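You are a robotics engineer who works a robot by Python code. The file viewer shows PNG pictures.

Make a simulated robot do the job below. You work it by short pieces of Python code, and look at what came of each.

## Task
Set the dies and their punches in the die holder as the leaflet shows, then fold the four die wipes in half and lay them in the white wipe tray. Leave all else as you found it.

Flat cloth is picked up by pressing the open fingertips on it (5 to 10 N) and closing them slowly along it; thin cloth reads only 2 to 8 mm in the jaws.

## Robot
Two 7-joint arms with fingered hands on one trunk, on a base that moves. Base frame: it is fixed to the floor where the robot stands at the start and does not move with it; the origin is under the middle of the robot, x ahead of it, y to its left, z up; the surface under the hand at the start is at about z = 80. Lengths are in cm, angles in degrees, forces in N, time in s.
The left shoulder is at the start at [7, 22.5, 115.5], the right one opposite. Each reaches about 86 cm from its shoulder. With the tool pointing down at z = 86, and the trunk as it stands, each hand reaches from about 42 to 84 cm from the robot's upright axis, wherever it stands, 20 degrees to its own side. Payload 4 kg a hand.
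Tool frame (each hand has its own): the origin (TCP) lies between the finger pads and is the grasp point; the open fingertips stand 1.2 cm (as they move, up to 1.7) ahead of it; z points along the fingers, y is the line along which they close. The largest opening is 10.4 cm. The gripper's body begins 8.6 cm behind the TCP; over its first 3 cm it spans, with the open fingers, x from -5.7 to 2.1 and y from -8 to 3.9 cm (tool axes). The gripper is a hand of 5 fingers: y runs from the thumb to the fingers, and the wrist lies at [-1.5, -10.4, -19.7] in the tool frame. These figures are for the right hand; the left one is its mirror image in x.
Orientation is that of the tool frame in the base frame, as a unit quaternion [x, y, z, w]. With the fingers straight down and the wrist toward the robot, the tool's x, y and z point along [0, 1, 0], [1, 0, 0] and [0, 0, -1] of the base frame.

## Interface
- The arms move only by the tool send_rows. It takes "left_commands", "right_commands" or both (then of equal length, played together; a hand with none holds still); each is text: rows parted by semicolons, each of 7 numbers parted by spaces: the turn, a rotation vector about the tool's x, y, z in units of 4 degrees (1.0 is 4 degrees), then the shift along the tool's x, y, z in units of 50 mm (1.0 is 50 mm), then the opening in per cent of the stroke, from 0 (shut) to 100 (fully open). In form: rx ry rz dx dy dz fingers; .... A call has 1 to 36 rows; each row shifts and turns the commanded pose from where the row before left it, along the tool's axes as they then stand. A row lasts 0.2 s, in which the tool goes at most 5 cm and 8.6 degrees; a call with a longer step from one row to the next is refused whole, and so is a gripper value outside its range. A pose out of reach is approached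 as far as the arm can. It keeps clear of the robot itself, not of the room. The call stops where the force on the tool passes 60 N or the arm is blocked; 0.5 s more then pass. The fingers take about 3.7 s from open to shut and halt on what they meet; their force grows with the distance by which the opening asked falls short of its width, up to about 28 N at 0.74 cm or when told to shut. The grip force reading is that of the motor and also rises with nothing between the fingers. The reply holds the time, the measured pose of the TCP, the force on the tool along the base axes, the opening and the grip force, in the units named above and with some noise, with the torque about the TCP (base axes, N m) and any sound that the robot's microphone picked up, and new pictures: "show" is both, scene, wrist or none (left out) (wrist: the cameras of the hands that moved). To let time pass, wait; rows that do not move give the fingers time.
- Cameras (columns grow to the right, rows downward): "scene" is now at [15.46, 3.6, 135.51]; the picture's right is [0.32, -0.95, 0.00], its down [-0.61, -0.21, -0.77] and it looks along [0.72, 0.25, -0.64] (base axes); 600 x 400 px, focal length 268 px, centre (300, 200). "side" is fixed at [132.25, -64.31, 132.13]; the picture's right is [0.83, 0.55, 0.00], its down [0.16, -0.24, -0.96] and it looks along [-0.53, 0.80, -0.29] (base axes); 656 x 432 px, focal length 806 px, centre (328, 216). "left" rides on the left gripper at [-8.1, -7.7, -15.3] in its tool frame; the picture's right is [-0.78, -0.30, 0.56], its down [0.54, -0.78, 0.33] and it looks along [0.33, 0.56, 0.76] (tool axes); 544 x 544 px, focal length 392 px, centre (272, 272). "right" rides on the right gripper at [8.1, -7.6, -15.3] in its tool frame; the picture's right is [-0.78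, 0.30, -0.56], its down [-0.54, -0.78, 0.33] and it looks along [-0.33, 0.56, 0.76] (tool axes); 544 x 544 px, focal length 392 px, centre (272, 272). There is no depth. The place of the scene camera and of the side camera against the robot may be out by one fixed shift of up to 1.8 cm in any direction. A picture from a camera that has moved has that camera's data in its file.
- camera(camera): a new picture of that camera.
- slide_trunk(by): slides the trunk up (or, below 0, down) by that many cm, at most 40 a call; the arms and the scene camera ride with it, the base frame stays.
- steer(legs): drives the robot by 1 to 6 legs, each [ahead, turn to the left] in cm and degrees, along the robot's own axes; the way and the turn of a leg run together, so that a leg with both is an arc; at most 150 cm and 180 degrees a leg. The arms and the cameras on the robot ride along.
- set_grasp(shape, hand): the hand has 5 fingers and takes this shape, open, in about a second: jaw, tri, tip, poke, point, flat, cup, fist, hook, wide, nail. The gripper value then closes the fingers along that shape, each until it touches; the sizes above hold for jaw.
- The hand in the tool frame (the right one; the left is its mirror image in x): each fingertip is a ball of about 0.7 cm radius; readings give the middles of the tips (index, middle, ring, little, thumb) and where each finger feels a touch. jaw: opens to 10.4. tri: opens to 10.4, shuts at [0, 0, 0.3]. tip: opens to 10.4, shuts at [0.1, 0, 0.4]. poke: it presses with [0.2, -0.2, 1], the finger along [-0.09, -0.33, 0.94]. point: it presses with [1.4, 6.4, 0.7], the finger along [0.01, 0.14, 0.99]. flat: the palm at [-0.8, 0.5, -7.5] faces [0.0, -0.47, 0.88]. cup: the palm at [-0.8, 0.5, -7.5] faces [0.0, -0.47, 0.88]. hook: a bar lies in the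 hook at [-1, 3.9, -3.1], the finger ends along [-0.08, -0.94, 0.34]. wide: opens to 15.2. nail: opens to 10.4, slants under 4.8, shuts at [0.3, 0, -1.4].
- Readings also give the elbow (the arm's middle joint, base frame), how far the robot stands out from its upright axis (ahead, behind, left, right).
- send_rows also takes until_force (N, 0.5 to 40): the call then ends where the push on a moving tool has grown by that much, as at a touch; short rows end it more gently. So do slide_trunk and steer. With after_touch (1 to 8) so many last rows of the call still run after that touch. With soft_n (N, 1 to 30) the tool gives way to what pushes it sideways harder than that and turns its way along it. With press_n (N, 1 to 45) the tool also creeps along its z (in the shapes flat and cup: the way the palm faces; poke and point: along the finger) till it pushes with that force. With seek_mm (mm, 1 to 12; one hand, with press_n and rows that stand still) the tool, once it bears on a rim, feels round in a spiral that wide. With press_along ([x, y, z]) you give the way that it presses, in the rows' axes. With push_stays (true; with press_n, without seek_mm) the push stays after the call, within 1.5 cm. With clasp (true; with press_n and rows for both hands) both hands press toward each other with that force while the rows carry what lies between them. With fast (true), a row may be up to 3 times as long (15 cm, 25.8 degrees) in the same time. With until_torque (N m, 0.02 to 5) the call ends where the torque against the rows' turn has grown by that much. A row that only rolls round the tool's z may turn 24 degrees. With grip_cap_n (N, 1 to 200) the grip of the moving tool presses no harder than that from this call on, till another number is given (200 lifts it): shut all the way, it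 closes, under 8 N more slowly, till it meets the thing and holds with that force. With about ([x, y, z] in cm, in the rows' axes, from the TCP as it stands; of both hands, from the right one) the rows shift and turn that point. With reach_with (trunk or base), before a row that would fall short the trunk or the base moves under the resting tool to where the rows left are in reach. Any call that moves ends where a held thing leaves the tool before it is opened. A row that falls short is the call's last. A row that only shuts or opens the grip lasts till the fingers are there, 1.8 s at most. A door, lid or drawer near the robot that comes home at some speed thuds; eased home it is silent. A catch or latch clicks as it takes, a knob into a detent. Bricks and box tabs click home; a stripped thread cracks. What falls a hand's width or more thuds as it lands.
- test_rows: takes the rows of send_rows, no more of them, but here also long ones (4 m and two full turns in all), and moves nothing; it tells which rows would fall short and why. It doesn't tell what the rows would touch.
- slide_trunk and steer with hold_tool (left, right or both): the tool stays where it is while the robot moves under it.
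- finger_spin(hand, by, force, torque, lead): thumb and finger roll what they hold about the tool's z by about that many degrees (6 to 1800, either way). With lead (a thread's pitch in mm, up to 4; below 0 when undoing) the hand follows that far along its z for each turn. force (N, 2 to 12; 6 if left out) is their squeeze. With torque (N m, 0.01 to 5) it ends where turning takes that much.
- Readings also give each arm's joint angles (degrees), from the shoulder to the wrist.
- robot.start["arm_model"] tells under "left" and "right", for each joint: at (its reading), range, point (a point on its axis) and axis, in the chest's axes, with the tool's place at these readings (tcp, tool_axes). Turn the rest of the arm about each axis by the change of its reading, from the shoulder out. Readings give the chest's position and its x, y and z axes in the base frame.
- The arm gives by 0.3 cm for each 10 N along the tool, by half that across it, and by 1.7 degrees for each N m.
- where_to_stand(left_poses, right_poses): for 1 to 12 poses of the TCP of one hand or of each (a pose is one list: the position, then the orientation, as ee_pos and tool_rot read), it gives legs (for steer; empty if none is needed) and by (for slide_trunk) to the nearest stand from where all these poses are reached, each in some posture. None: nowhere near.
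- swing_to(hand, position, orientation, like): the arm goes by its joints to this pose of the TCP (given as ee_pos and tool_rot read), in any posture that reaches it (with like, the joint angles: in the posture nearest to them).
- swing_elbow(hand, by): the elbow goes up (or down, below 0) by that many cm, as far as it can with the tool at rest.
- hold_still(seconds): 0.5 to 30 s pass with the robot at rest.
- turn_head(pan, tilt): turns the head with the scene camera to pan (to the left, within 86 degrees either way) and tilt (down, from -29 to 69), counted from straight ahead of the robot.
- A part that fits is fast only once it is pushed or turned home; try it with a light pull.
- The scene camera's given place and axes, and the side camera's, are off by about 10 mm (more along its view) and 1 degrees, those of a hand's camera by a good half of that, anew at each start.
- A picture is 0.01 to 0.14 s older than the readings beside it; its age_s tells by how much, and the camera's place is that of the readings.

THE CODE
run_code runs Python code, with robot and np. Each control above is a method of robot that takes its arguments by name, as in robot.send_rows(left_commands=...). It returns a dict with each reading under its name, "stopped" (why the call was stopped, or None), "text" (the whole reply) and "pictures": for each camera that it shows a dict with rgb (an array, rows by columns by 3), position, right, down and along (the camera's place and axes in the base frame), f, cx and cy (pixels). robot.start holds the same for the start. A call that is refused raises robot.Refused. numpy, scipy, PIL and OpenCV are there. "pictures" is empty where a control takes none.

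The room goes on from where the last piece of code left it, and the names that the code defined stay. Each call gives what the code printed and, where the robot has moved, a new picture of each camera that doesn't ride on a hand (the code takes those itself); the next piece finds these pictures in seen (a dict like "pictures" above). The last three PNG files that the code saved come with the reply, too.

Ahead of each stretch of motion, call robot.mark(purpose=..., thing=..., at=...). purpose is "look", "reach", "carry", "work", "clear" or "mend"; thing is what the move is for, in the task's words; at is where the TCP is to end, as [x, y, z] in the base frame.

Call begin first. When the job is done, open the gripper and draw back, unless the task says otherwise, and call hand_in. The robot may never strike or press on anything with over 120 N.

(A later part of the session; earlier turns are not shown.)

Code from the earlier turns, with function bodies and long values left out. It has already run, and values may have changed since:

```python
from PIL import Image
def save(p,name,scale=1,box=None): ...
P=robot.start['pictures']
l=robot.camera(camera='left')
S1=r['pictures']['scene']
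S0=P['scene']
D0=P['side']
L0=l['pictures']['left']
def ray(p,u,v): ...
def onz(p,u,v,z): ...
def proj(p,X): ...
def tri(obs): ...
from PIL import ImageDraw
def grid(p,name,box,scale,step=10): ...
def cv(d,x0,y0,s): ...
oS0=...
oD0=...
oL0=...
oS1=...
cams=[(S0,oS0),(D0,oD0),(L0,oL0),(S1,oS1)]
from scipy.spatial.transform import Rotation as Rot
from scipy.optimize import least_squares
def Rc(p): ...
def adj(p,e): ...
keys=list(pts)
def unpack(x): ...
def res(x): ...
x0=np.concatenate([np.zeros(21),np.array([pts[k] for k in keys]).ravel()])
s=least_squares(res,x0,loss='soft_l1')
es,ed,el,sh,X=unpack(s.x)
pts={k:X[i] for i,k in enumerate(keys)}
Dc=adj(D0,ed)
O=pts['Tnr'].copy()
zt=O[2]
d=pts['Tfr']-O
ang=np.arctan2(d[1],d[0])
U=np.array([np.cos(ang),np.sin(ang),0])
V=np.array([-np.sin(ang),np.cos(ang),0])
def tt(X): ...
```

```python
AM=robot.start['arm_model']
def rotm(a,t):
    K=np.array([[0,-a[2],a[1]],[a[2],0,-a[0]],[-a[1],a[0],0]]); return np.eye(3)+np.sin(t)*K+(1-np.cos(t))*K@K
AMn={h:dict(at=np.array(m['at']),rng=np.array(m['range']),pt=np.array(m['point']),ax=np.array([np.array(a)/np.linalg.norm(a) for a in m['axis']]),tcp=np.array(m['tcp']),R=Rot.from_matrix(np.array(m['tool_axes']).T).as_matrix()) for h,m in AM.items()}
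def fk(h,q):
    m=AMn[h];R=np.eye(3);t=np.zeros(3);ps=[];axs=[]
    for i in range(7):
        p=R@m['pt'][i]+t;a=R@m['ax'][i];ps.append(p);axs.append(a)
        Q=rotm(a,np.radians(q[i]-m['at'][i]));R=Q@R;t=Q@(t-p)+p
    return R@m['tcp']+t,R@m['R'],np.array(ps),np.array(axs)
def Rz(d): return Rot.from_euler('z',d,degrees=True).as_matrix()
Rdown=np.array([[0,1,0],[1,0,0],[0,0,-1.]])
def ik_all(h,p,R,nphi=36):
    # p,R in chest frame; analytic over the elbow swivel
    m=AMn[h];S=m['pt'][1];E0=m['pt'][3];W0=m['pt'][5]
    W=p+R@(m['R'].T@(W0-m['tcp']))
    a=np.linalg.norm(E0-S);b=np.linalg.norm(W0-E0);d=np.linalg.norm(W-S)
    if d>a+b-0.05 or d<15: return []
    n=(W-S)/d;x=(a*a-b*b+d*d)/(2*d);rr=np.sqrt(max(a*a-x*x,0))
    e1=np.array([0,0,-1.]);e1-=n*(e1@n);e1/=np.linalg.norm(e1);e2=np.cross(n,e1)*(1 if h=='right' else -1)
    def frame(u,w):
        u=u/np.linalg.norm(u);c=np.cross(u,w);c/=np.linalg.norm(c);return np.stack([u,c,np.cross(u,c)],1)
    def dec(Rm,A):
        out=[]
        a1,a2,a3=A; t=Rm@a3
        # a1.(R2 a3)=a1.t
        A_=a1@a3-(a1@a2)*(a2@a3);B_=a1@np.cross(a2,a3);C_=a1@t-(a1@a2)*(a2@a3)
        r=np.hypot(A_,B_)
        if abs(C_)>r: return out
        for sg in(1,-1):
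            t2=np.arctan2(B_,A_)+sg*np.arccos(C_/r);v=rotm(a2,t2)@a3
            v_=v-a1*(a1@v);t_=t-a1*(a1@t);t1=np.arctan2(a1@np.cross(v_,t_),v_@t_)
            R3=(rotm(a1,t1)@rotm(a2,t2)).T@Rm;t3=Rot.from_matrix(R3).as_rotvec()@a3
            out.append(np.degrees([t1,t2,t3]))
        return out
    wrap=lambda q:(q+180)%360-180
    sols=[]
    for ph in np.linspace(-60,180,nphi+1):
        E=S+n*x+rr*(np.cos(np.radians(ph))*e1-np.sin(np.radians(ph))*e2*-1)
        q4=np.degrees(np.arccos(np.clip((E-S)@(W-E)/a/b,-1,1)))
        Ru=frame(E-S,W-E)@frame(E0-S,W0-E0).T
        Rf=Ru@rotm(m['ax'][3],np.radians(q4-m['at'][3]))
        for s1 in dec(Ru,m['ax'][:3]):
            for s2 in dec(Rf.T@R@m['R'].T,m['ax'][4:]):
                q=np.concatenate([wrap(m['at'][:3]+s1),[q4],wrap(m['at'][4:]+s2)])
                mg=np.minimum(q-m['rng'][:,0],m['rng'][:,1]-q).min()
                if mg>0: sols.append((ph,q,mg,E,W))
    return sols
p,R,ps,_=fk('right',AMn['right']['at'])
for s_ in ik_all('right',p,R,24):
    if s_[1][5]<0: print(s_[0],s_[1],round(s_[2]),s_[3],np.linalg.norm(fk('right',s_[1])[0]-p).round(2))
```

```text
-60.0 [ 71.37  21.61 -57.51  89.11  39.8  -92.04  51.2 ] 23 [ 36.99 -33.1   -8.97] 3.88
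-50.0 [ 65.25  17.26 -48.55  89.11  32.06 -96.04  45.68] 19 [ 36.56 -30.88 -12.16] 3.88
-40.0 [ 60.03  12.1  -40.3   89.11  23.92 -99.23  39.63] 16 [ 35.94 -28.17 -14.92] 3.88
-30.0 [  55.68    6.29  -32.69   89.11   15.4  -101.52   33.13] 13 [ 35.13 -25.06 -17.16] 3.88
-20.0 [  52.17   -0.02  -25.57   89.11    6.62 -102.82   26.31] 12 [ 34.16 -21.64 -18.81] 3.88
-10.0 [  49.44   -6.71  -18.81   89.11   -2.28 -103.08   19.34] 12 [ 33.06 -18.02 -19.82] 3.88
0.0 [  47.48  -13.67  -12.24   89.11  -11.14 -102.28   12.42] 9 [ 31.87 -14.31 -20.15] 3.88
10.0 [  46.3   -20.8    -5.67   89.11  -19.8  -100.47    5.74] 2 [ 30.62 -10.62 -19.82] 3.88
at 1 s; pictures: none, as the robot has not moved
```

```python
def _frame(u,w):
    u=u/np.linalg.norm(u);c=np.cross(u,w);c/=np.linalg.norm(c);return np.stack([u,c,np.cross(u,c)],1)
def _cr(a,b): return np.array([a[1]*b[2]-a[2]*b[1],a[2]*b[0]-a[0]*b[2],a[0]*b[1]-a[1]*b[0]])
def _dec(Rm,A):
    out=[];a1,a2,a3=A; t=Rm@a3
    A_=a1@a3-(a1@a2)*(a2@a3);B_=a1@_cr(a2,a3);C_=a1@t-(a1@a2)*(a2@a3);r=np.hypot(A_,B_)
    if abs(C_)>r: return out
    for sg in(1,-1):
        t2=np.arctan2(B_,A_)+sg*np.arccos(C_/r);R2=rotm(a2,t2);v=R2@a3
        v_=v-a1*(a1@v);t_=t-a1*(a1@t);t1=np.arctan2(a1@_cr(v_,t_),v_@t_)
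        R3=(rotm(a1,t1)@R2).T@Rm
        t3=np.arctan2(0.5*np.array([R3[2,1]-R3[1,2],R3[0,2]-R3[2,0],R3[1,0]-R3[0,1]])@a3,0.5*(np.trace(R3)-1))
        out.append(np.degrees([t1,t2,t3]))
    return out
wrap=lambda q:(q+180)%360-180
def ik_all(h,p,R,phis=np.arange(0,151,10),neg=True):
    m=AMn[h];S=m['pt'][1];E0=m['pt'][3];W0=m['pt'][5]
    W=p+R@(m['R'].T@(W0-m['tcp']))
    a=np.linalg.norm(E0-S);b=np.linalg.norm(W0-E0);d=np.linalg.norm(W-S)
    if d>a+b-0.3 or d<15: return []
    g0=np.degrees(np.arccos((E0-S)@(W0-E0)/a/b))
    n=(W-S)/d;x=(a*a-b*b+d*d)/(2*d);rr=np.sqrt(max(a*a-x*x,0))
    e1=np.array([0,0,-1.]);e1-=n*(e1@n);e1/=np.linalg.norm(e1);e2=_cr(n,e1)*(-1 if h=='right' else 1)
    sols=[]
    for ph in phis:
        E=S+n*x+rr*(np.cos(np.radians(ph))*e1+np.sin(np.radians(ph))*e2)
        q4=np.degrees(np.arccos(np.clip((E-S)@(W-E)/a/b,-1,1)))-g0+m['at'][3]
        Ru=_frame(E-S,W-E)@_frame(E0-S,W0-E0).T
        Rf=Ru@rotm(m['ax'][3],np.radians(q4-m['at'][3]))
        for s1 in _dec(Ru,m['ax'][:3]):
            for s2 in _dec(Rf.T@R@m['R'].T,m['ax'][4:]):
                q=np.concatenate([wrap(m['at'][:3]+s1),[q4],wrap(m['at'][4:]+s2)])
                mg=np.minimum(q-m['rng'][:,0],m['rng'][:,1]-q).min()
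                if mg>0 and (q[5]<0 or not neg): sols.append((ph,q,mg,E,W))
    return sols
for h in('right','left'):
  p,R,ps,_=fk(h,AMn[h]['at'])
  for s_ in ik_all(h,p,R,np.arange(30,121,15)):
    print(s_[0],s_[1],round(s_[2]),s_[3],np.linalg.norm(fk(h,s_[1])[0]-p).round(2))
angT=np.degrees(ang)
def T(u,v,h=0): return O+U*u+V*v+np.array([0,0,h])
def Ryaw(y): return Rz(angT+y)@Rdown   # y: yaw of tool y from table depth axis
# leaflet point cloud (table frame)
lp=[]
for v in np.arange(32.8,76.5,1.5):
    for s_ in np.linspace(0,1,20): lp.append(T(1.8+14.9*s_,v,26.6*s_))
for v in (42.6,68):
    for s_ in np.linspace(0,1,15): lp.append(T(19.2+(13.8-19.2)*s_,v,21.5*s_))
LP=np.array(lp)
def segd(Pc,a,b):
    t=np.clip((Pc-a)@(b-a)/((b-a)@(b-a)),0,1); return np.linalg.norm(Pc-(a+t[:,None]*(b-a)),axis=1).min()
def clear(h,S,E,W,p,R,Pc=None):
    Pc=LP if Pc is None else Pc
    sx=1 if h=='right' else -1
    cam=p+R@np.array([8.1*sx,-7.6,-15.3])
    return min(segd(Pc,S,E)-6,segd(Pc,E,W)-5,segd(Pc,W,p+R@np.array([-1.5*sx,-1,-8]))-5,np.linalg.norm(Pc-cam,axis=1).min()-4)
def evalp(h,stand,p,R,phis=np.arange(30,131,20)):
    u,v,hd,z=stand;C=T(u,v);C[2]=z;Q=Rz(angT+hd)
    out=[]
    for ph,q,mg,E,W in ik_all(h,Q.T@(p-C),Q.T@R,phis):
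        out.append((ph,round(mg),round(clear(h,C+Q@AMn[h]['pt'][1],C+Q@E,C+Q@W,p,R),1)))
    return out
print(tt([0,0,zt]))
stand=(-30,32,25,123)
for k in ['dw','db','dg','dy','dr','pw','pb','pg','py','pr','rw','rb','rg','ry','rr']:
    print(k)
    for y in (0,30,60,90):
        print('   ',y,evalp('right',stand,pts[k],Ryaw(y)))
```

```text
float64(18.1)), (np.int64(90), 10, np.float64(18.1)), (np.int64(90), 6, np.float64(18.1)), (np.int64(110), 21, np.float64(18.1)), (np.int64(130), 21, np.float64(18.1))]
    60 [(np.int64(30), 17, np.float64(23.8)), (np.int64(50), 2, np.float64(23.8)), (np.int64(50), 32, np.float64(23.8)), (np.int64(70), 1, np.float64(23.8)), (np.int64(70), 32, np.float64(23.8)), (np.int64(90), 8, np.float64(23.8)), (np.int64(90), 10, np.float64(23.8)), (np.int64(110), 32, np.float64(23.8)), (np.int64(130), 22, np.float64(23.8))]
    90 [(np.int64(30), 4, np.float64(24.3)), (np.int64(50), 20, np.float64(24.3)), (np.int64(70), 35, np.float64(24.3)), (np.int64(90), 28, np.float64(24.3)), (np.int64(110), 35, np.float64(24.3)), (np.int64(130), 10, np.float64(24.3))]
pb
    0 [(np.int64(30), 33, np.float64(18.5)), (np.int64(50), 41, np.float64(18.5)), (np.int64(70), 44, np.float64(18.5)), (np.int64(90), 44, np.float64(18.5)), (np.int64(110), 16, np.float64(18.5)), (np.int64(130), 17, np.float64(18.5))]
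    30 [(np.int64(30), 34, np.float64(21.0)), (np.int64(50), 46, np.float64(21.0)), (np.int64(70), 52, np.float64(21.0)), (np.int64(90), 52, np.float64(21.0)), (np.int64(110), 18, np.float64(21.0)), (np.int64(130), 19, np.float64(21.0))]
    60 [(np.int64(30), 26, np.float64(26.1)), (np.int64(50), 38, np.float64(26.1)), (np.int64(70), 51, np.float64(26.1)), (np.int64(90), 55, np.float64(26.1)), (np.int64(110), 32, np.float64(26.1)), (np.int64(130), 4, np.float64(26.1))]
    90 [(np.int64(30), 13, np.float64(24.9)), (np.int64(50), 23, np.float64(27.3)), (np.int64(70), 33, np.float64(28.8)), (np.int64(90), 42, np.float64(29.5)), (np.int64(110), 23, np.float64(29.7)), (np.int64(130), 1, np.float64(29.2))]
pg
    0 [(np.int64(30), 42, np.float64(8.1)), (np.int64(50), 46, np.float64(9.7)), (np.int64(70), 51, np.float64(10.7)), (np.int64(90), 57, np.float64(11.4)), (np.int64(110), 35, np.float64(11.6)), (np.int64(130), 13, np.float64(11.5))]
    30 [(np.int64(30), 46, np.float64(11.2)), (np.int64(50), 53, np.float64(12.9)), (np.int64(70), 54, np.float64(14.0)), (np.int64(90), 54, np.float64(14.6)), (np.int64(110), 36, np.float64(14.8)), (np.int64(130), 12, np.float64(14.5))]
    60 [(np.int64(30), 35, np.float64(11.6)), (np.int64(50), 35, np.float64(13.4)), (np.int64(70), 35, np.float64(14.5)), (np.int64(90), 35, np.float64(15.2)), (np.int64(110), 31, np.float64(15.3)), (np.int64(130), 6, np.float64(15.0))]
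    90 []
py
    0 []
    30 []
    60 []
    90 []
pr
    0 [(np.int64(30), 32, np.float64(15.3)), (np.int64(50), 38, np.float64(15.3)), (np.int64(70), 47, np.float64(15.3)), (np.int64(90), 48, np.float64(15.3)), (np.int64(110), 26, np.float64(15.3)), (np.int64(130), 3, np.float64(15.3))]
    30 [(np.int64(30), 36, np.float64(16.0)), (np.int64(50), 47, np.float64(16.0)), (np.int64(70), 54, np.float64(16.0)), (np.int64(90), 54, np.float64(16.0)), (np.int64(110), 27, np.float64(16.0)), (np.int64(130), 4, np.float64(16.0))]
    60 [(np.int64(30), 30, np.float64(20.3)), (np.int64(50), 42, np.float64(20.3)), (np.int64(70), 54, np.float64(20.3)), (np.int64(90), 60, np.float64(20.3)), (np.int64(110), 33, np.float64(20.3))]
    90 [(np.int64(30), 18, np.float64(22.3)), (np.int64(50), 27, np.float64(25.0)), (np.int64(70), 37, np.float64(25.9)), (np.int64(90), 43, np.float64(25.9)), (np.int64(110), 23, np.float64(25.9)), (np.int64(130), 0, np.float64(25.9))]
rw
    0 [(np.int64(30), 26, np.float64(5.2)), (np.int64(50), 29, np.float64(5.2)), (np.int64(70), 30, np.float64(5.2)), (np.int64(90), 30, np.float64(5.2)), (np.int64(110), 24, np.float64(5.2))]
    30 [(np.int64(30), 32, np.float64(4.1)), (np.int64(50), 32, np.float64(4.1)), (np.int64(70), 32, np.float64(4.1)), (np.int64(90), 32, np.float64(4.1)), (np.int64(110), 25, np.float64(4.1)), (np.int64(130), 0, np.float64(4.1))]
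    60 [(np.int64(30), 32, np.float64(8.4)), (np.int64(50), 41, np.float64(8.4)), (np.int64(70), 41, np.float64(8.4)), (np.int64(90), 41, np.float64(8.4)), (np.int64(110), 28, np.float64(8.4)), (np.int64(130), 0, np.float64(8.4))]
    90 [(np.int64(30), 21, np.float64(14.0)), (np.int64(50), 34, np.float64(14.0)), (np.int64(70), 49, np.float64(14.0)), (np.int64(90), 54, np.float64(14.0)), (np.int64(110), 32, np.float64(14.0))]
rb
    0 [(np.int64(30), 22, np.float64(-0.5)), (np.int64(50), 24, np.float64(-0.5)), (np.int64(70), 29, np.float64(-0.4)), (np.int64(90), 36, np.float64(-0.4)), (np.int64(110), 27, np.float64(-0.5)), (np.int64(130), 4, np.float64(-0.7))]
    30 [(np.int64(30), 34, np.float64(2.5)), (np.int64(50), 36, np.float64(2.5)), (np.int64(70), 36, np.float64(2.5)), (np.int64(90), 36, np.float64(2.5)), (np.int64(110), 26, np.float64(2.5)), (np.int64(130), 1, np.float64(2.5))]
    60 [(np.int64(30), 35, np.float64(2.6)), (np.int64(50), 43, np.float64(2.6)), (np.int64(70), 43, np.float64(2.6)), (np.int64(90), 43, np.float64(2.6)), (np.int64(110), 28, np.float64(2.6)), (np.int64(130), 1, np.float64(2.6))]
    90 [(np.int64(30), 26, np.float64(7.1)), (np.int64(50), 39, np.float64(7.1)), (np.int64(70), 54, np.float64(7.1)), (np.int64(90), 56, np.float64(7.1)), (np.int64(110), 31, np.float64(7.1)), (np.int64(130), 4, np.float64(7.1))]
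rg
    0 [(np.int64(30), 21, np.float64(-2.8)), (np.int64(50), 22, np.float64(-1.8)), (np.int64(70), 27, np.float64(-1.6)), (np.int64(90), 35, np.float64(-1.9)), (np.int64(110), 29, np.float64(-2.6)), (np.int64(130), 10, np.float64(-2.7))]
    30 [(np.int64(30), 34, np.float64(-0.1)), (np.int64(50), 40, np.float64(0.4)), (np.int64(70), 44, np.float64(0.6)), (np.int64(90), 44, np.float64(0.4)), (np.int64(110), 28, np.float64(-0.0)), (np.int64(130), 7, np.float64(-0.6))]
    60 [(np.int64(30), 38, np.float64(0.9)), (np.int64(50), 49, np.float64(0.9)), (np.int64(70), 50, np.float64(0.9)), (np.int64(90), 50, np.float64(0.9)), (np.int64(110), 30, np.float64(0.9)), (np.int64(130), 7, np.float64(0.9))]
    90 [(np.int64(30), 32, np.float64(4.7)), (np.int64(50), 44, np.float64(4.7)), (np.int64(70), 57, np.float64(4.7)), (np.int64(90), 59, np.float64(4.7)), (np.int64(110), 32, np.float64(4.7)), (np.int64(130), 9, np.float64(4.7))]
ry
    0 [(np.int64(30), 23, np.float64(-4.6)), (np.int64(50), 24, np.float64(-3.1)), (np.int64(70), 28, np.float64(-2.8)), (np.int64(90), 35, np.float64(-3.4)), (np.int64(110), 31, np.float64(-2.9)), (np.int64(130), 13, np.float64(-3.0))]
    30 [(np.int64(30), 34, np.float64(-2.4)), (np.int64(50), 40, np.float64(-1.2)), (np.int64(70), 47, np.float64(-0.9)), (np.int64(90), 51, np.float64(-1.4)), (np.int64(110), 30, np.float64(-1.2)), (np.int64(130), 11, np.float64(-1.1))]
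    60 [(np.int64(30), 37, np.float64(0.6)), (np.int64(50), 46, np.float64(1.7)), (np.int64(70), 53, np.float64(2.0)), (np.int64(90), 54, np.float64(1.8)), (np.int64(110), 31, np.float64(1.7)), (np.int64(130), 11, np.float64(1.9))]
    90 [(np.int64(30), 36, np.float64(2.7)), (np.int64(50), 45, np.float64(2.7)), (np.int64(70), 51, np.float64(2.7)), (np.int64(90), 52, np.float64(2.7)), (np.int64(110), 33, np.float64(2.7)), (np.int64(130), 11, np.float64(2.7))]
rr
    0 [(np.int64(30), 17, np.float64(-4.9)), (np.int64(50), 22, np.float64(-4.9)), (np.int64(70), 26, np.float64(-4.8)), (np.int64(90), 26, np.float64(-4.8)), (np.int64(110), 23, np.float64(-4.1)), (np.int64(130), 15, np.float64(-4.1))]
    30 [(np.int64(30), 23, np.float64(-4.5)), (np.int64(50), 30, np.float64(-3.7)), (np.int64(70), 35, np.float64(-3.2)), (np.int64(90), 35, np.float64(-3.5)), (np.int64(110), 32, np.float64(-2.0)), (np.int64(130), 14, np.float64(-1.9))]
    60 [(np.int64(30), 27, np.float64(-2.9)), (np.int64(50), 34, np.float64(-1.4)), (np.int64(70), 39, np.float64(-1.0)), (np.int64(90), 40, np.float64(-1.1)), (np.int64(110), 32, np.float64(0.3)), (np.int64(130), 14, np.float64(1.0))]
    90 [(np.int64(30), 25, np.float64(-2.3)), (np.int64(50), 32, np.float64(-0.8)), (np.int64(70), 35, np.float64(-0.4)), (np.int64(90), 36, np.float64(-0.0)), (np.int64(110), 34, np.float64(1.1)), (np.int64(130), 8, np.float64(2.4))]
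at 1 s; pictures: none, as the robot has not moved
```

```python
import itertools,time
def score(stand,k,yaws,dz=0):
    best=(-99,None)
    for y in yaws:
        o=evalp('right',stand,pts[k]+[0,0,dz],Ryaw(y),[70])
        for ph,mg,c in o:
            s_=min(mg/3,c)
            if s_>best[0]: best=(round(float(s_),1),y,int(mg),float(c))
    return best
t0=time.time();out=[]
for u,v,hd,z in itertools.product((-30,-26),(20,26,32),(20,35,50),(116,124,132)):
    st=(u,v,hd,z)
    sc={k:score(st,k,ys) for k,ys in dict(rr=(80,95,110),rg=(90,110),py=(20,50),dy=(0,30),dw=(30,60,90),db=(60,90,120)).items()}
    out.append((min(s_[0] for s_ in sc.values()),st,sc))
out.sort(key=lambda a:-a[0])
for o in out[:14]: print(o)
print(time.time()-t0)
```

```text
(3.3, (-26, 20, 50, 132), {'rr': (4.2, 95, 51, 4.2), 'rg': (7.4, 110, 60, 7.4), 'py': (13.3, 20, 40, 15.0), 'dy': (20.7, 30, 62, 26.3), 'dw': (3.3, 90, 10, 17.7), 'db': (3.3, 90, 10, 3.3)})
(3.3, (-26, 32, 50, 132), {'rr': (5.1, 110, 62, 5.1), 'rg': (7.4, 110, 52, 7.4), 'py': (11.5, 20, 57, 11.5), 'dy': (18.5, 0, 58, 18.5), 'dw': (4.0, 90, 12, 17.7), 'db': (3.3, 90, 10, 3.3)})
(3.0, (-26, 26, 50, 132), {'rr': (5.1, 110, 58, 5.1), 'rg': (7.4, 110, 56, 7.4), 'py': (13.8, 20, 51, 13.8), 'dy': (21.3, 0, 64, 22.1), 'dw': (3.7, 90, 11, 17.7), 'db': (3.0, 90, 9, 3.3)})
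(2.7, (-26, 32, 35, 132), {'rr': (2.7, 95, 49, 2.7), 'rg': (7.4, 110, 56, 7.4), 'py': (10.8, 20, 37, 10.8), 'dy': (19.7, 0, 59, 21.1), 'dw': (4.3, 90, 13, 17.7), 'db': (3.3, 90, 12, 3.3)})
(2.5, (-26, 32, 35, 124), {'rr': (4.8, 95, 53, 4.8), 'rg': (7.4, 110, 50, 7.4), 'py': (11.6, 20, 50, 11.6), 'dy': (20.3, 30, 61, 20.9), 'dw': (3.0, 90, 9, 17.7), 'db': (2.5, 120, 8, 2.5)})
(2.3, (-30, 26, 50, 124), {'rr': (4.1, 95, 62, 4.1), 'rg': (7.4, 110, 50, 7.4), 'py': (11.1, 20, 45, 11.1), 'dy': (19.3, 30, 58, 21.3), 'dw': (2.3, 90, 7, 17.7), 'db': (2.5, 120, 9, 2.5)})
(2.3, (-30, 32, 35, 116), {'rr': (4.3, 95, 54, 4.3), 'rg': (7.4, 110, 42, 7.4), 'py': (8.6, 20, 36, 8.6), 'dy': (17.7, 0, 53, 19.6), 'dw': (2.3, 90, 7, 17.7), 'db': (2.3, 120, 7, 2.5)})
(2.3, (-30, 32, 50, 124), {'rr': (4.2, 110, 54, 4.2), 'rg': (7.4, 110, 47, 7.4), 'py': (9.0, 20, 52, 9.0), 'dy': (17.4, 0, 61, 17.4), 'dw': (2.3, 90, 7, 17.7), 'db': (2.5, 120, 10, 2.5)})
(2.1, (-30, 26, 50, 132), {'rr': (2.1, 95, 58, 2.1), 'rg': (7.4, 110, 55, 7.4), 'py': (9.6, 20, 29, 9.6), 'dy': (18.3, 0, 55, 21.1), 'dw': (4.0, 90, 12, 17.7), 'db': (3.3, 90, 13, 3.3)})
(2.1, (-30, 32, 50, 132), {'rr': (2.1, 110, 60, 2.1), 'rg': (7.4, 110, 52, 7.4), 'py': (8.7, 20, 39, 8.7), 'dy': (17.7, 0, 54, 17.7), 'dw': (4.0, 60, 12, 18.3), 'db': (3.3, 90, 12, 3.3)})
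(1.9, (-30, 32, 35, 124), {'rr': (1.9, 95, 51, 1.9), 'rg': (7.4, 110, 48, 7.4), 'py': (6.8, 20, 26, 6.8), 'dy': (18.3, 0, 55, 20.0), 'dw': (3.7, 90, 11, 17.7), 'db': (2.5, 120, 14, 2.5)})
(1.9, (-26, 26, 35, 132), {'rr': (1.9, 95, 37, 1.9), 'rg': (7.4, 110, 58, 7.4), 'py': (6.7, 20, 20, 10.2), 'dy': (19.3, 0, 58, 23.2), 'dw': (4.7, 90, 14, 17.7), 'db': (3.3, 90, 13, 3.3)})
(1.7, (-30, 20, 50, 124), {'rr': (3.2, 95, 54, 3.2), 'rg': (7.4, 110, 52, 7.4), 'py': (10.7, 20, 32, 11.7), 'dy': (19.7, 30, 59, 25.1), 'dw': (1.7, 90, 5, 17.7), 'db': (2.5, 120, 11, 2.5)})
(1.7, (-26, 26, 35, 124), {'rr': (4.1, 95, 43, 4.1), 'rg': (7.4, 110, 52, 7.4), 'py': (12.9, 20, 39, 12.9), 'dy': (20.7, 30, 62, 24.8), 'dw': (1.7, 90, 5, 17.7), 'db': (2.5, 120, 9, 2.5)})
0.3335378170013428
at 1 s; pictures: none, as the robot has not moved
```

```python
def ev(h,st,p,R,phis=(50,70,90)): 
    o={}
    for ph,mg,c in evalp(h,st,p,R,phis):
        if ph not in o or mg>o[ph][0]: o[int(ph)]=(int(mg),float(c))
    return o
for hd in (-22.5,0,20,40):
    print(hd,ev('right',(-40.5,21.5,hd,123.5),np.array([60.7,-6.7,108]),Rdown))
A=(-40.5,21.5,40,123.5);B=(-26.7,33.1,40,123.5)
for st,ks in((A,['dw','db','rw','rb']),(B,['dg','dy','dr','pw','pb','pg','py','pr','rw','rb','rg','ry','rr'])):
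  for k in ks:
    for y in (30,60,80,100):
        print(k,y,ev('right',st,pts[k],Ryaw(y)),ev('right',st,pts[k]+[0,0,8],Ryaw(y),(70,)))
```

```text
-22.5 {50: (13, 29.4), 70: (23, 29.4), 90: (35, 29.4)}
0 {50: (4, 29.4), 70: (16, 29.4), 90: (27, 29.4)}
20 {50: (1, 29.4), 70: (13, 29.4), 90: (13, 29.4)}
40 {50: (6, 29.4), 70: (8, 29.4), 90: (8, 29.4)}
dw 30 {50: (5, 18.4), 70: (5, 18.4), 90: (3, 18.4)} {}
dw 60 {50: (13, 18.3), 70: (13, 18.3), 90: (7, 18.3)} {70: (7, 18.4)}
dw 80 {50: (20, 17.9), 70: (20, 17.9), 90: (7, 17.9)} {70: (14, 18.0)}
dw 100 {50: (23, 17.4), 70: (26, 17.4), 90: (10, 17.4)} {70: (20, 17.5)}
db 30 {50: (9, 3.9), 70: (9, 3.9), 90: (9, 3.9)} {70: (1, 4.6)}
db 60 {50: (14, 3.8), 70: (14, 3.8), 90: (14, 3.8)} {70: (7, 4.2)}
db 80 {50: (19, 3.5), 70: (19, 3.5), 90: (19, 3.5)} {70: (13, 3.7)}
db 100 {50: (26, 3.0), 70: (26, 3.0), 90: (26, 3.0)} {70: (20, 3.1)}
rw 30 {50: (47, 4.1), 70: (49, 4.1), 90: (49, 4.1)} {70: (43, 1.5)}
rw 60 {50: (49, 8.4), 70: (58, 8.4), 90: (58, 8.4)} {70: (53, 6.9)}
rw 80 {50: (43, 12.1), 70: (55, 12.1), 90: (59, 12.1)} {70: (49, 10.7)}
rw 100 {50: (33, 15.7), 70: (44, 15.7), 90: (47, 15.7)} {70: (39, 14.1)}
rb 30 {50: (46, 2.5), 70: (54, 2.5), 90: (56, 2.5)} {70: (46, -1.4)}
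rb 60 {50: (52, 2.6), 70: (63, 2.6), 90: (64, 2.6)} {70: (55, -1.0)}
rb 80 {50: (47, 5.3), 70: (59, 5.3), 90: (62, 5.3)} {70: (52, 2.6)}
rb 100 {50: (38, 8.9), 70: (48, 8.9), 90: (47, 8.9)} {70: (43, 6.4)}
dg 30 {50: (53, 19.8), 70: (61, 21.0), 90: (60, 21.7)} {70: (56, 21.7)}
dg 60 {50: (37, 18.2), 70: (37, 19.2), 90: (37, 19.7)} {70: (42, 20.4)}
dg 80 {} {70: (18, 17.6)}
dg 100 {} {}
dy 30 {50: (55, 17.4), 70: (62, 19.0), 90: (62, 19.7)} {70: (57, 19.8)}
dy 60 {50: (40, 15.8), 70: (40, 17.0), 90: (40, 17.7)} {70: (48, 18.4)}
dy 80 {} {70: (25, 15.7)}
dy 100 {} {}
dr 30 {50: (39, 12.0), 70: (39, 12.0), 90: (39, 12.0)} {70: (33, 9.5)}
dr 60 {50: (44, 14.2), 70: (49, 14.2), 90: (49, 14.2)} {70: (44, 12.0)}
dr 80 {50: (36, 17.3), 70: (50, 17.3), 90: (57, 17.3)} {70: (45, 15.5)}
dr 100 {50: (26, 17.8), 70: (39, 19.4), 90: (48, 20.2)} {70: (34, 19.4)}
pw 30 {50: (16, 18.1), 70: (8, 18.1), 90: (0, 18.1)} {70: (2, 18.6)}
pw 60 {50: (26, 23.1), 70: (10, 23.1), 90: (6, 23.1)} {70: (3, 23.1)}
pw 80 {50: (18, 23.1), 70: (12, 23.1), 90: (12, 23.1)} {70: (9, 23.0)}
pw 100 {50: (8, 23.1), 70: (15, 23.1), 90: (19, 23.1)} {70: (15, 22.6)}
pb 30 {50: (38, 21.0), 70: (21, 21.0), 90: (22, 21.0)} {70: (22, 20.2)}
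pb 60 {50: (33, 22.4), 70: (26, 23.1), 90: (20, 23.1)} {70: (27, 23.1)}
pb 80 {50: (23, 21.9), 70: (33, 22.8), 90: (13, 23.1)} {70: (24, 23.0)}
pb 100 {50: (13, 21.1), 70: (24, 22.2), 90: (27, 22.7)} {70: (20, 22.6)}
pg 30 {50: (48, 14.9), 70: (58, 16.3), 90: (61, 17.0)} {70: (50, 17.2)}
pg 60 {50: (48, 14.7), 70: (59, 16.5), 90: (67, 17.5)} {70: (52, 17.3)}
pg 80 {50: (40, 13.2), 70: (50, 14.9), 90: (49, 15.9)} {70: (45, 16.0)}
pg 100 {50: (30, 10.6), 70: (37, 12.0), 90: (39, 13.0)} {70: (32, 13.8)}
py 30 {50: (53, 9.3), 70: (53, 11.0), 90: (53, 12.2)} {70: (56, 12.5)}
py 60 {50: (33, 7.7), 70: (33, 9.1), 90: (33, 10.0)} {70: (41, 11.3)}
py 80 {} {}
py 100 {} {}
pr 30 {50: (40, 16.0), 70: (32, 16.0), 90: (10, 16.0)} {70: (25, 15.1)}
pr 60 {50: (38, 20.3), 70: (37, 20.3), 90: (16, 20.3)} {70: (30, 19.5)}
pr 80 {50: (28, 20.8), 70: (42, 22.1), 90: (29, 22.6)} {70: (37, 22.5)}
pr 100 {50: (18, 19.8), 70: (30, 21.2), 90: (41, 21.9)} {70: (25, 21.8)}
rw 30 {50: (18, 4.1), 70: (18, 4.1), 90: (17, 4.1)} {70: (12, 1.5)}
rw 60 {50: (27, 8.4), 70: (27, 8.4), 90: (16, 8.4)} {70: (21, 6.9)}
rw 80 {50: (35, 12.1), 70: (35, 12.1), 90: (22, 12.1)} {70: (29, 10.7)}
rw 100 {50: (26, 15.7), 70: (42, 15.7), 90: (34, 15.7)} {70: (37, 14.1)}
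rb 30 {50: (20, 2.5), 70: (20, 2.5), 90: (20, 2.5)} {70: (13, -1.4)}
rb 60 {50: (27, 2.6), 70: (27, 2.6), 90: (27, 2.6)} {70: (21, -1.0)}
rb 80 {50: (34, 5.3), 70: (34, 5.3), 90: (34, 5.3)} {70: (28, 2.6)}
rb 100 {50: (32, 8.9), 70: (42, 8.9), 90: (42, 8.9)} {70: (36, 6.4)}
rg 30 {50: (25, 0.8), 70: (25, 1.0), 90: (25, 1.0)} {70: (19, -1.4)}
rg 60 {50: (31, 0.9), 70: (31, 0.9), 90: (31, 0.9)} {70: (25, -1.5)}
rg 80 {50: (37, 3.6), 70: (37, 3.6), 90: (37, 3.6)} {70: (31, -0.2)}
rg 100 {50: (38, 5.9), 70: (45, 5.9), 90: (45, 5.9)} {70: (40, 2.4)}
ry 30 {50: (33, 0.8), 70: (35, 1.2), 90: (35, 1.1)} {70: (30, -1.4)}
ry 60 {50: (39, 2.3), 70: (39, 2.3), 90: (39, 2.3)} {70: (33, -1.5)}
ry 80 {50: (45, 1.9), 70: (45, 1.9), 90: (45, 1.9)} {70: (39, -0.2)}
ry 100 {50: (42, 4.0), 70: (53, 4.0), 90: (53, 4.0)} {70: (47, 2.4)}
rr 30 {50: (34, 0.7), 70: (39, 1.3), 90: (47, 1.2)} {70: (31, -1.4)}
rr 60 {50: (48, 2.3), 70: (51, 2.3), 90: (51, 2.3)} {70: (45, -1.6)}
rr 80 {50: (50, 3.6), 70: (57, 3.6), 90: (57, 3.6)} {70: (51, -0.2)}
rr 100 {50: (47, 4.7), 70: (59, 5.4), 90: (59, 5.9)} {70: (52, 2.4)}
at 1 s; pictures: none, as the robot has not moved
```

```python
for hd in (-22.5,0,20,40):
    print(hd,ev('right',(-40.5,21.5,hd,123.5),np.array([60.7,-6.7,100]),Rdown))
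LAST=robot.start
def st(r,h=None):
    global LAST; LAST=r
    print('t',r['time_s'],'stop',r['stopped'],'base',r['robot x, y, heading'],'chest',r['chest position'])
    for a in ([h] if h else ['left','right']):
        print(' ',a,r[a+'_ee_pos'],'T',tt(r[a+'_ee_pos']),r[a+'_tool_rot'],'F',r[a+'_wrist_force'],'w',r[a+'_gripper_width'],'g',r[a+'_grip_force'],'\n    q',r[a+'_joint angles'],'elbT',tt(r[a+'_elbow']))
robot.mark(purpose="reach",thing="white die",at=[48.7,9.0,87.5])
r=robot.slide_trunk(by=8,hold_tool='right'); st(r); print(r['text'])
```

```text
-22.5 {50: (21, 27.5), 70: (29, 27.5), 90: (40, 27.5)}
0 {50: (13, 27.5), 70: (23, 27.5), 90: (27, 27.5)}
20 {50: (12, 27.5), 70: (13, 27.5), 90: (13, 27.5)}
40 {50: (8, 27.5), 70: (7, 27.5), 90: (8, 27.5)}
t 3.3 stop None base [0.12, 0.18, 0.0] chest [0.02, 0.04, 123.54]
  left [45.4, 43.45, 118.02] T [18.1  44.25 32.93] [0.708, 0.706, 0.0, 0.0] F [0.6, -0.7, 0.0] w 10.35 g 0.0 
    q [32.2, 78.7, 2.9, 113.3, 78.9, -92.6, 22.3] elbT [-8.27 67.59 34.11]
  right [60.66, -6.75, 99.85] T [12.95 -7.97 14.76] [0.708, 0.707, -0.001, -0.001] F [0.1, 0.6, -1.1] w 10.37 g 0.1 
    q [73.1, 26.7, -74.5, 96.4, 42.0, -83.7, 65.7] elbT [-20.7  -25.24  30.11]
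time_s: 3.3
left_ee_pos: [45.4, 43.45, 118.02]
left_tool_rot: [0.708, 0.706, 0.0, 0.0]
left_wrist_force: [0.6, -0.7, 0.0]
left_torque: [0.15, 0.04, -0.06]
left_gripper_width: 10.35
left_grip_force: 0.0
left_shape: jaw
left_fingertips: [[-0.52, 5.79, 0.31], [1.15, 5.8, 0.35], [2.76, 5.98, -0.09], [4.28, 5.73, -1.86], [0.12, -5.93, 0.24]]
left_joint angles: [32.2, 78.7, 2.9, 113.3, 78.9, -92.6, 22.3]
left_elbow: [12.1, 54.9, 119.2]
right_ee_pos: [60.66, -6.75, 99.85]
right_tool_rot: [0.708, 0.707, -0.001, -0.001]
right_wrist_force: [0.1, 0.6, -1.1]
right_torque: [0.17, 0.11, -0.1]
right_gripper_width: 10.37
right_grip_force: 0.1
right_shape: jaw
right_fingertips: [[0.58, 5.9, 0.31], [-1.07, 5.96, 0.42], [-2.8, 5.86, -0.06], [-4.27, 5.7, -1.85], [-0.06, -5.98, 0.2]]
right_joint angles: [73.1, 26.7, -74.5, 96.4, 42.0, -83.7, 65.7]
right_elbow: [36.2, -35.6, 115.2]
trunk travel left (down, up): [-73.0, 21.0]
robot x, y, heading: [0.12, 0.18, 0.0]
stands out: [68.0, 27.0, 62.0, 43.0]
chest position: [0.02, 0.04, 123.54]
chest axes: [[1.0, 0.0, -0.0002], [0.0, 1.0, -0.0002], [0.0002, 0.0002, 1.0]]
head pan, tilt: [54.9, 36.1]
at 3 s; pictures: scene, side
```

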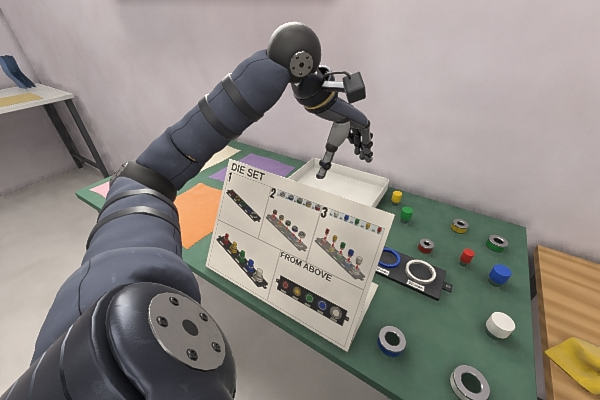

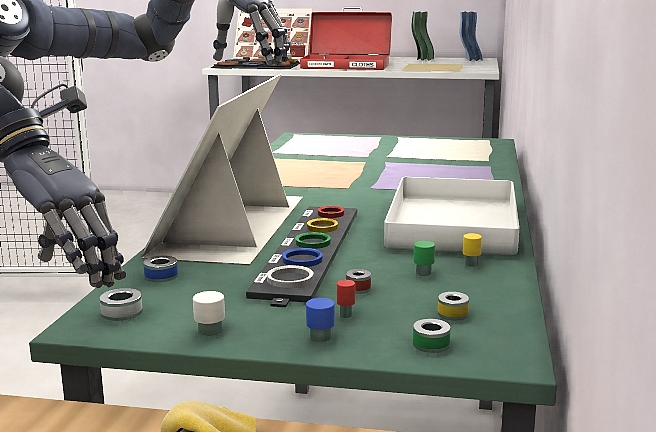

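```python
S2=seen['scene']; L2=robot.camera(camera='left')['pictures']['left']; R2=robot.camera(camera='right')['pictures']['right']
save(S2,'a.png',6,(190,140,420,360)); save(L2,'b.png',2); save(S0,'c.png',6,(0,150,240,335))
```

```text
at 3 s; pictures: a.png, b.png, c.png
```

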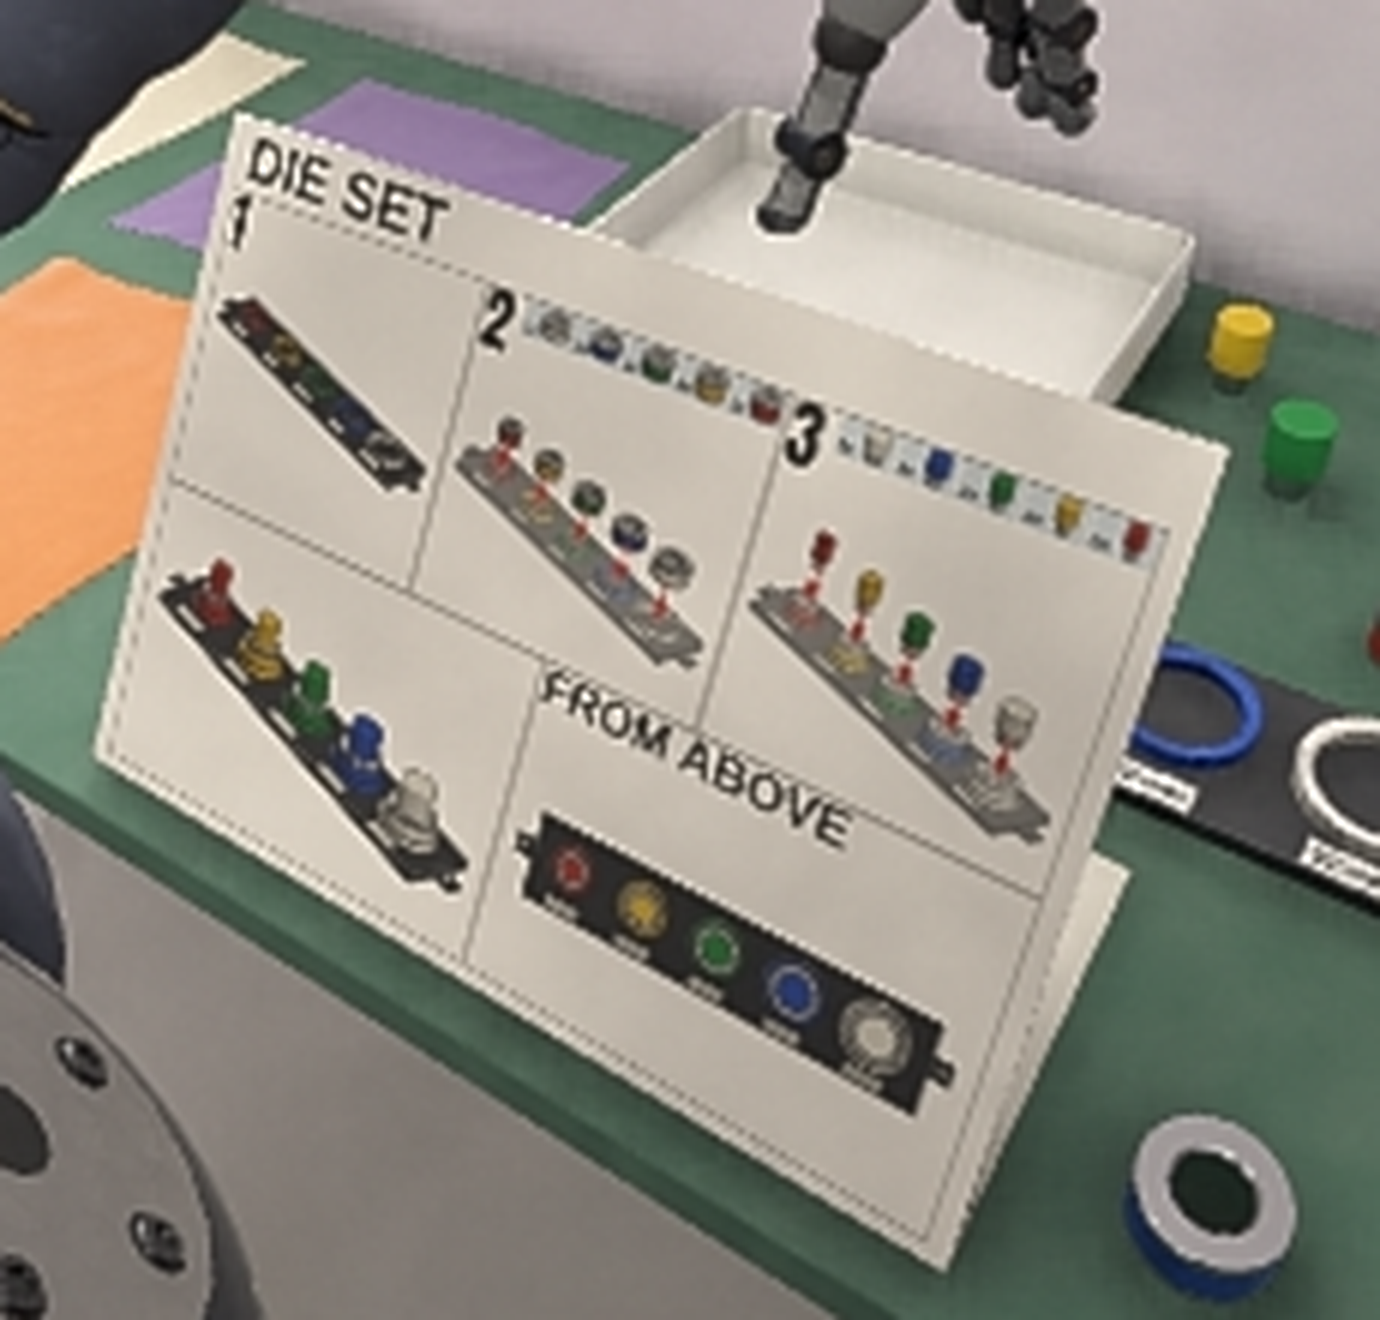

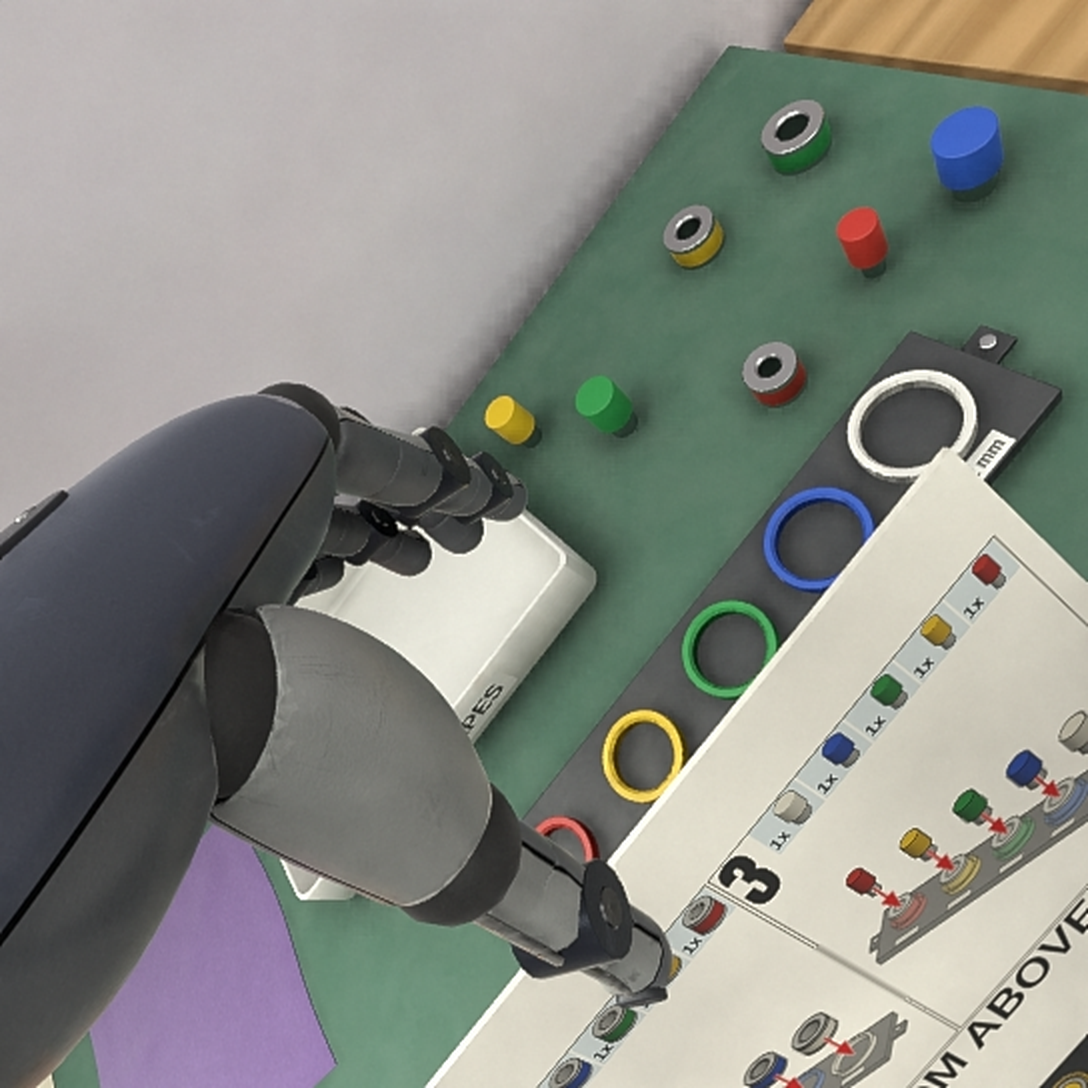

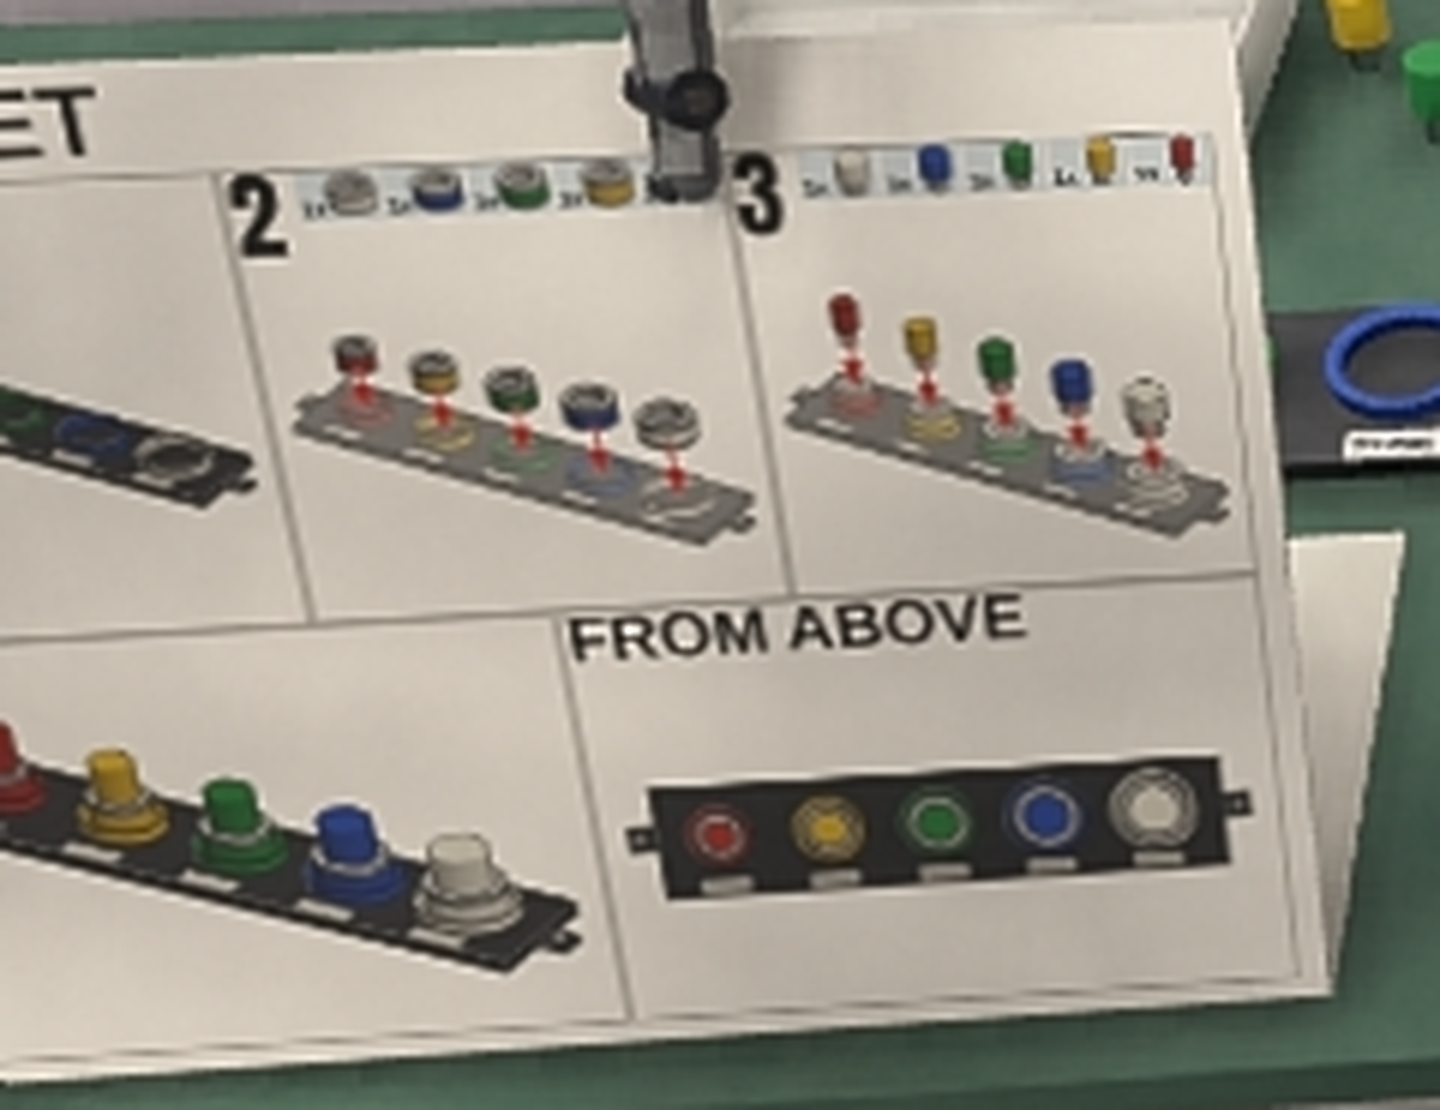

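```python
for y in (20,40,60,80):
  for hd in (-22.5,10,40):
    print(y,hd,ev('right',(-40.5,21.5,hd,123.5),np.array([48.7,9,97])-[3,6,0],Ryaw(y)))
C=np.array([0,0,123.5]);Q=Rz(62.5)
for s_ in ik_all('right',Q.T@(np.array([60.7,-6.7,100])-C),Q.T@Rdown): print(s_[0],s_[1],s_[2])
print()
for s_ in ik_all('right',Q.T@(np.array([48.7,9,87])-C),Q.T@Ryaw(85)): print(s_[0],s_[1],s_[2])
```

```text
20 -22.5 {50: (27, 24.3), 70: (27, 24.3), 90: (27, 24.3)}
20 10 {50: (1, 24.3), 70: (1, 24.3), 90: (1, 24.3)}
20 40 {}
40 -22.5 {50: (32, 24.1), 70: (32, 24.1), 90: (32, 24.1)}
40 10 {50: (6, 24.1), 70: (6, 24.1), 90: (6, 24.1)}
40 40 {}
60 -22.5 {50: (35, 23.8), 70: (39, 23.8), 90: (39, 23.8)}
60 10 {50: (12, 23.8), 70: (12, 23.8), 90: (12, 23.8)}
60 40 {50: (0, 23.8), 70: (0, 23.8), 90: (0, 23.8)}
80 -22.5 {50: (30, 23.3), 70: (46, 23.3), 90: (48, 23.3)}
80 10 {50: (19, 23.3), 70: (19, 23.3), 90: (19, 23.3)}
80 40 {50: (7, 23.3), 70: (7, 23.3), 90: (7, 23.3)}
20 [ -11.85   23.44   67.46  136.28   20.69 -112.93   16.34] 2.0650465022086877
30 [ -21.03   26.93   67.03  136.28   27.13 -109.07   25.65] 5.928466379063238
40 [ -30.5    30.44   67.23  136.28   32.7  -104.32   34.26] 7.721872845913822
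50 [ 139.67  146.13 -111.87  136.28   37.4   -98.85   42.2 ] 0.8716909900185783
50 [-40.34  33.87  68.13 136.28  37.4  -98.85  42.2 ] 7.721872845913822
60 [ 129.34  142.89 -110.21  136.28   41.25  -92.81   49.59] 4.113407104188354
60 [-50.67  37.11  69.8  136.28  41.25 -92.81  49.59] 7.721872845913822
70 [ 118.44  139.95 -107.75  136.28   44.3   -86.35   56.56] 7.050769732411027
70 [-61.57  40.05  72.26 136.28  44.3  -86.35  56.56] 4.427738800808285
80 [ 106.91  137.44 -104.47  136.28   46.57  -79.56   63.28] 7.721872845913822
90 [  94.77  135.49 -100.44  136.28   48.06  -72.56   69.92] 7.721872845913822
100 [ 82.11 134.22 -95.8  136.28  48.73 -65.44  76.68] 7.721872845913822
110 [ 69.14 133.7  -90.79 136.28  48.46 -58.3   83.8 ] 7.721872845913822
120 [ 56.13 133.98 -85.74 136.28  47.03 -51.25  91.63] 7.721872845913822
130 [ 43.35 135.03 -80.95 136.28  44.09 -44.44 100.61] 7.721872845913822
140 [ 31.04 136.78 -76.72 136.28  39.06 -38.11 111.39] 7.721872845913822
150 [ 19.32 139.13 -73.2  136.28  31.15 -32.6  124.85] 7.721872845913822

20 [ -11.58   13.19   46.6   121.85   59.27 -108.92  -62.24] 6.075053252101782
30 [ -17.8    19.21   43.04  121.85   64.82 -101.    -57.89] 14.004265315128805
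40 [-23.88  25.56  40.06 121.85  69.66 -92.72 -54.4 ] 22.149949033876936
50 [-29.96  32.17  37.69 121.85  74.01 -84.19 -51.61] 22.149949033876936
60 [ 143.8   141.04 -143.97  121.85   78.04  -75.49  -49.41] 3.0291956752991496
60 [-36.21  38.96  36.03 121.85  78.04 -75.49 -49.41] 22.149949033876936
70 [ 137.1   134.14 -144.75  121.85   81.92  -66.65  -47.76] 2.248706681701293
70 [-42.91  45.86  35.26 121.85  81.92 -66.65 -47.76] 22.149949033876936
80 [ 129.55  127.22 -144.32  121.85   85.84  -57.73  -46.68] 2.6828787594665755
80 [-50.46  52.78  35.69 121.85  85.84 -57.73 -46.68] 15.543763804304888
90 [ 120.42  120.42 -142.01  121.85   90.02  -48.76  -46.28] 4.9889167015123235
90 [-59.6   59.58  38.   121.85  90.02 -48.76 -46.28] 6.402757515409078
100 [ 108.29  113.96 -136.5   121.85   94.84  -39.8   -46.83] 10.497828368767216
110 [  90.45  108.35 -125.13  121.85  101.01  -30.91  -48.97] 21.868887352472072
120 [  63.13  104.72 -104.2   121.85  110.27  -22.27  -54.37] 22.149949033876936
130 [ 29.22 104.66 -76.64 121.85 127.94 -14.37 -68.28] 22.149949033876936
150 [ -16.49  113.77  -43.78  121.85 -139.05  -12.02 -153.91] 18.087777713638673
150 [ 163.5    66.23  136.23  121.85 -139.05  -12.02 -153.91] 6.5018805278537
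at 3 s; pictures: none, as the robot has not moved
```

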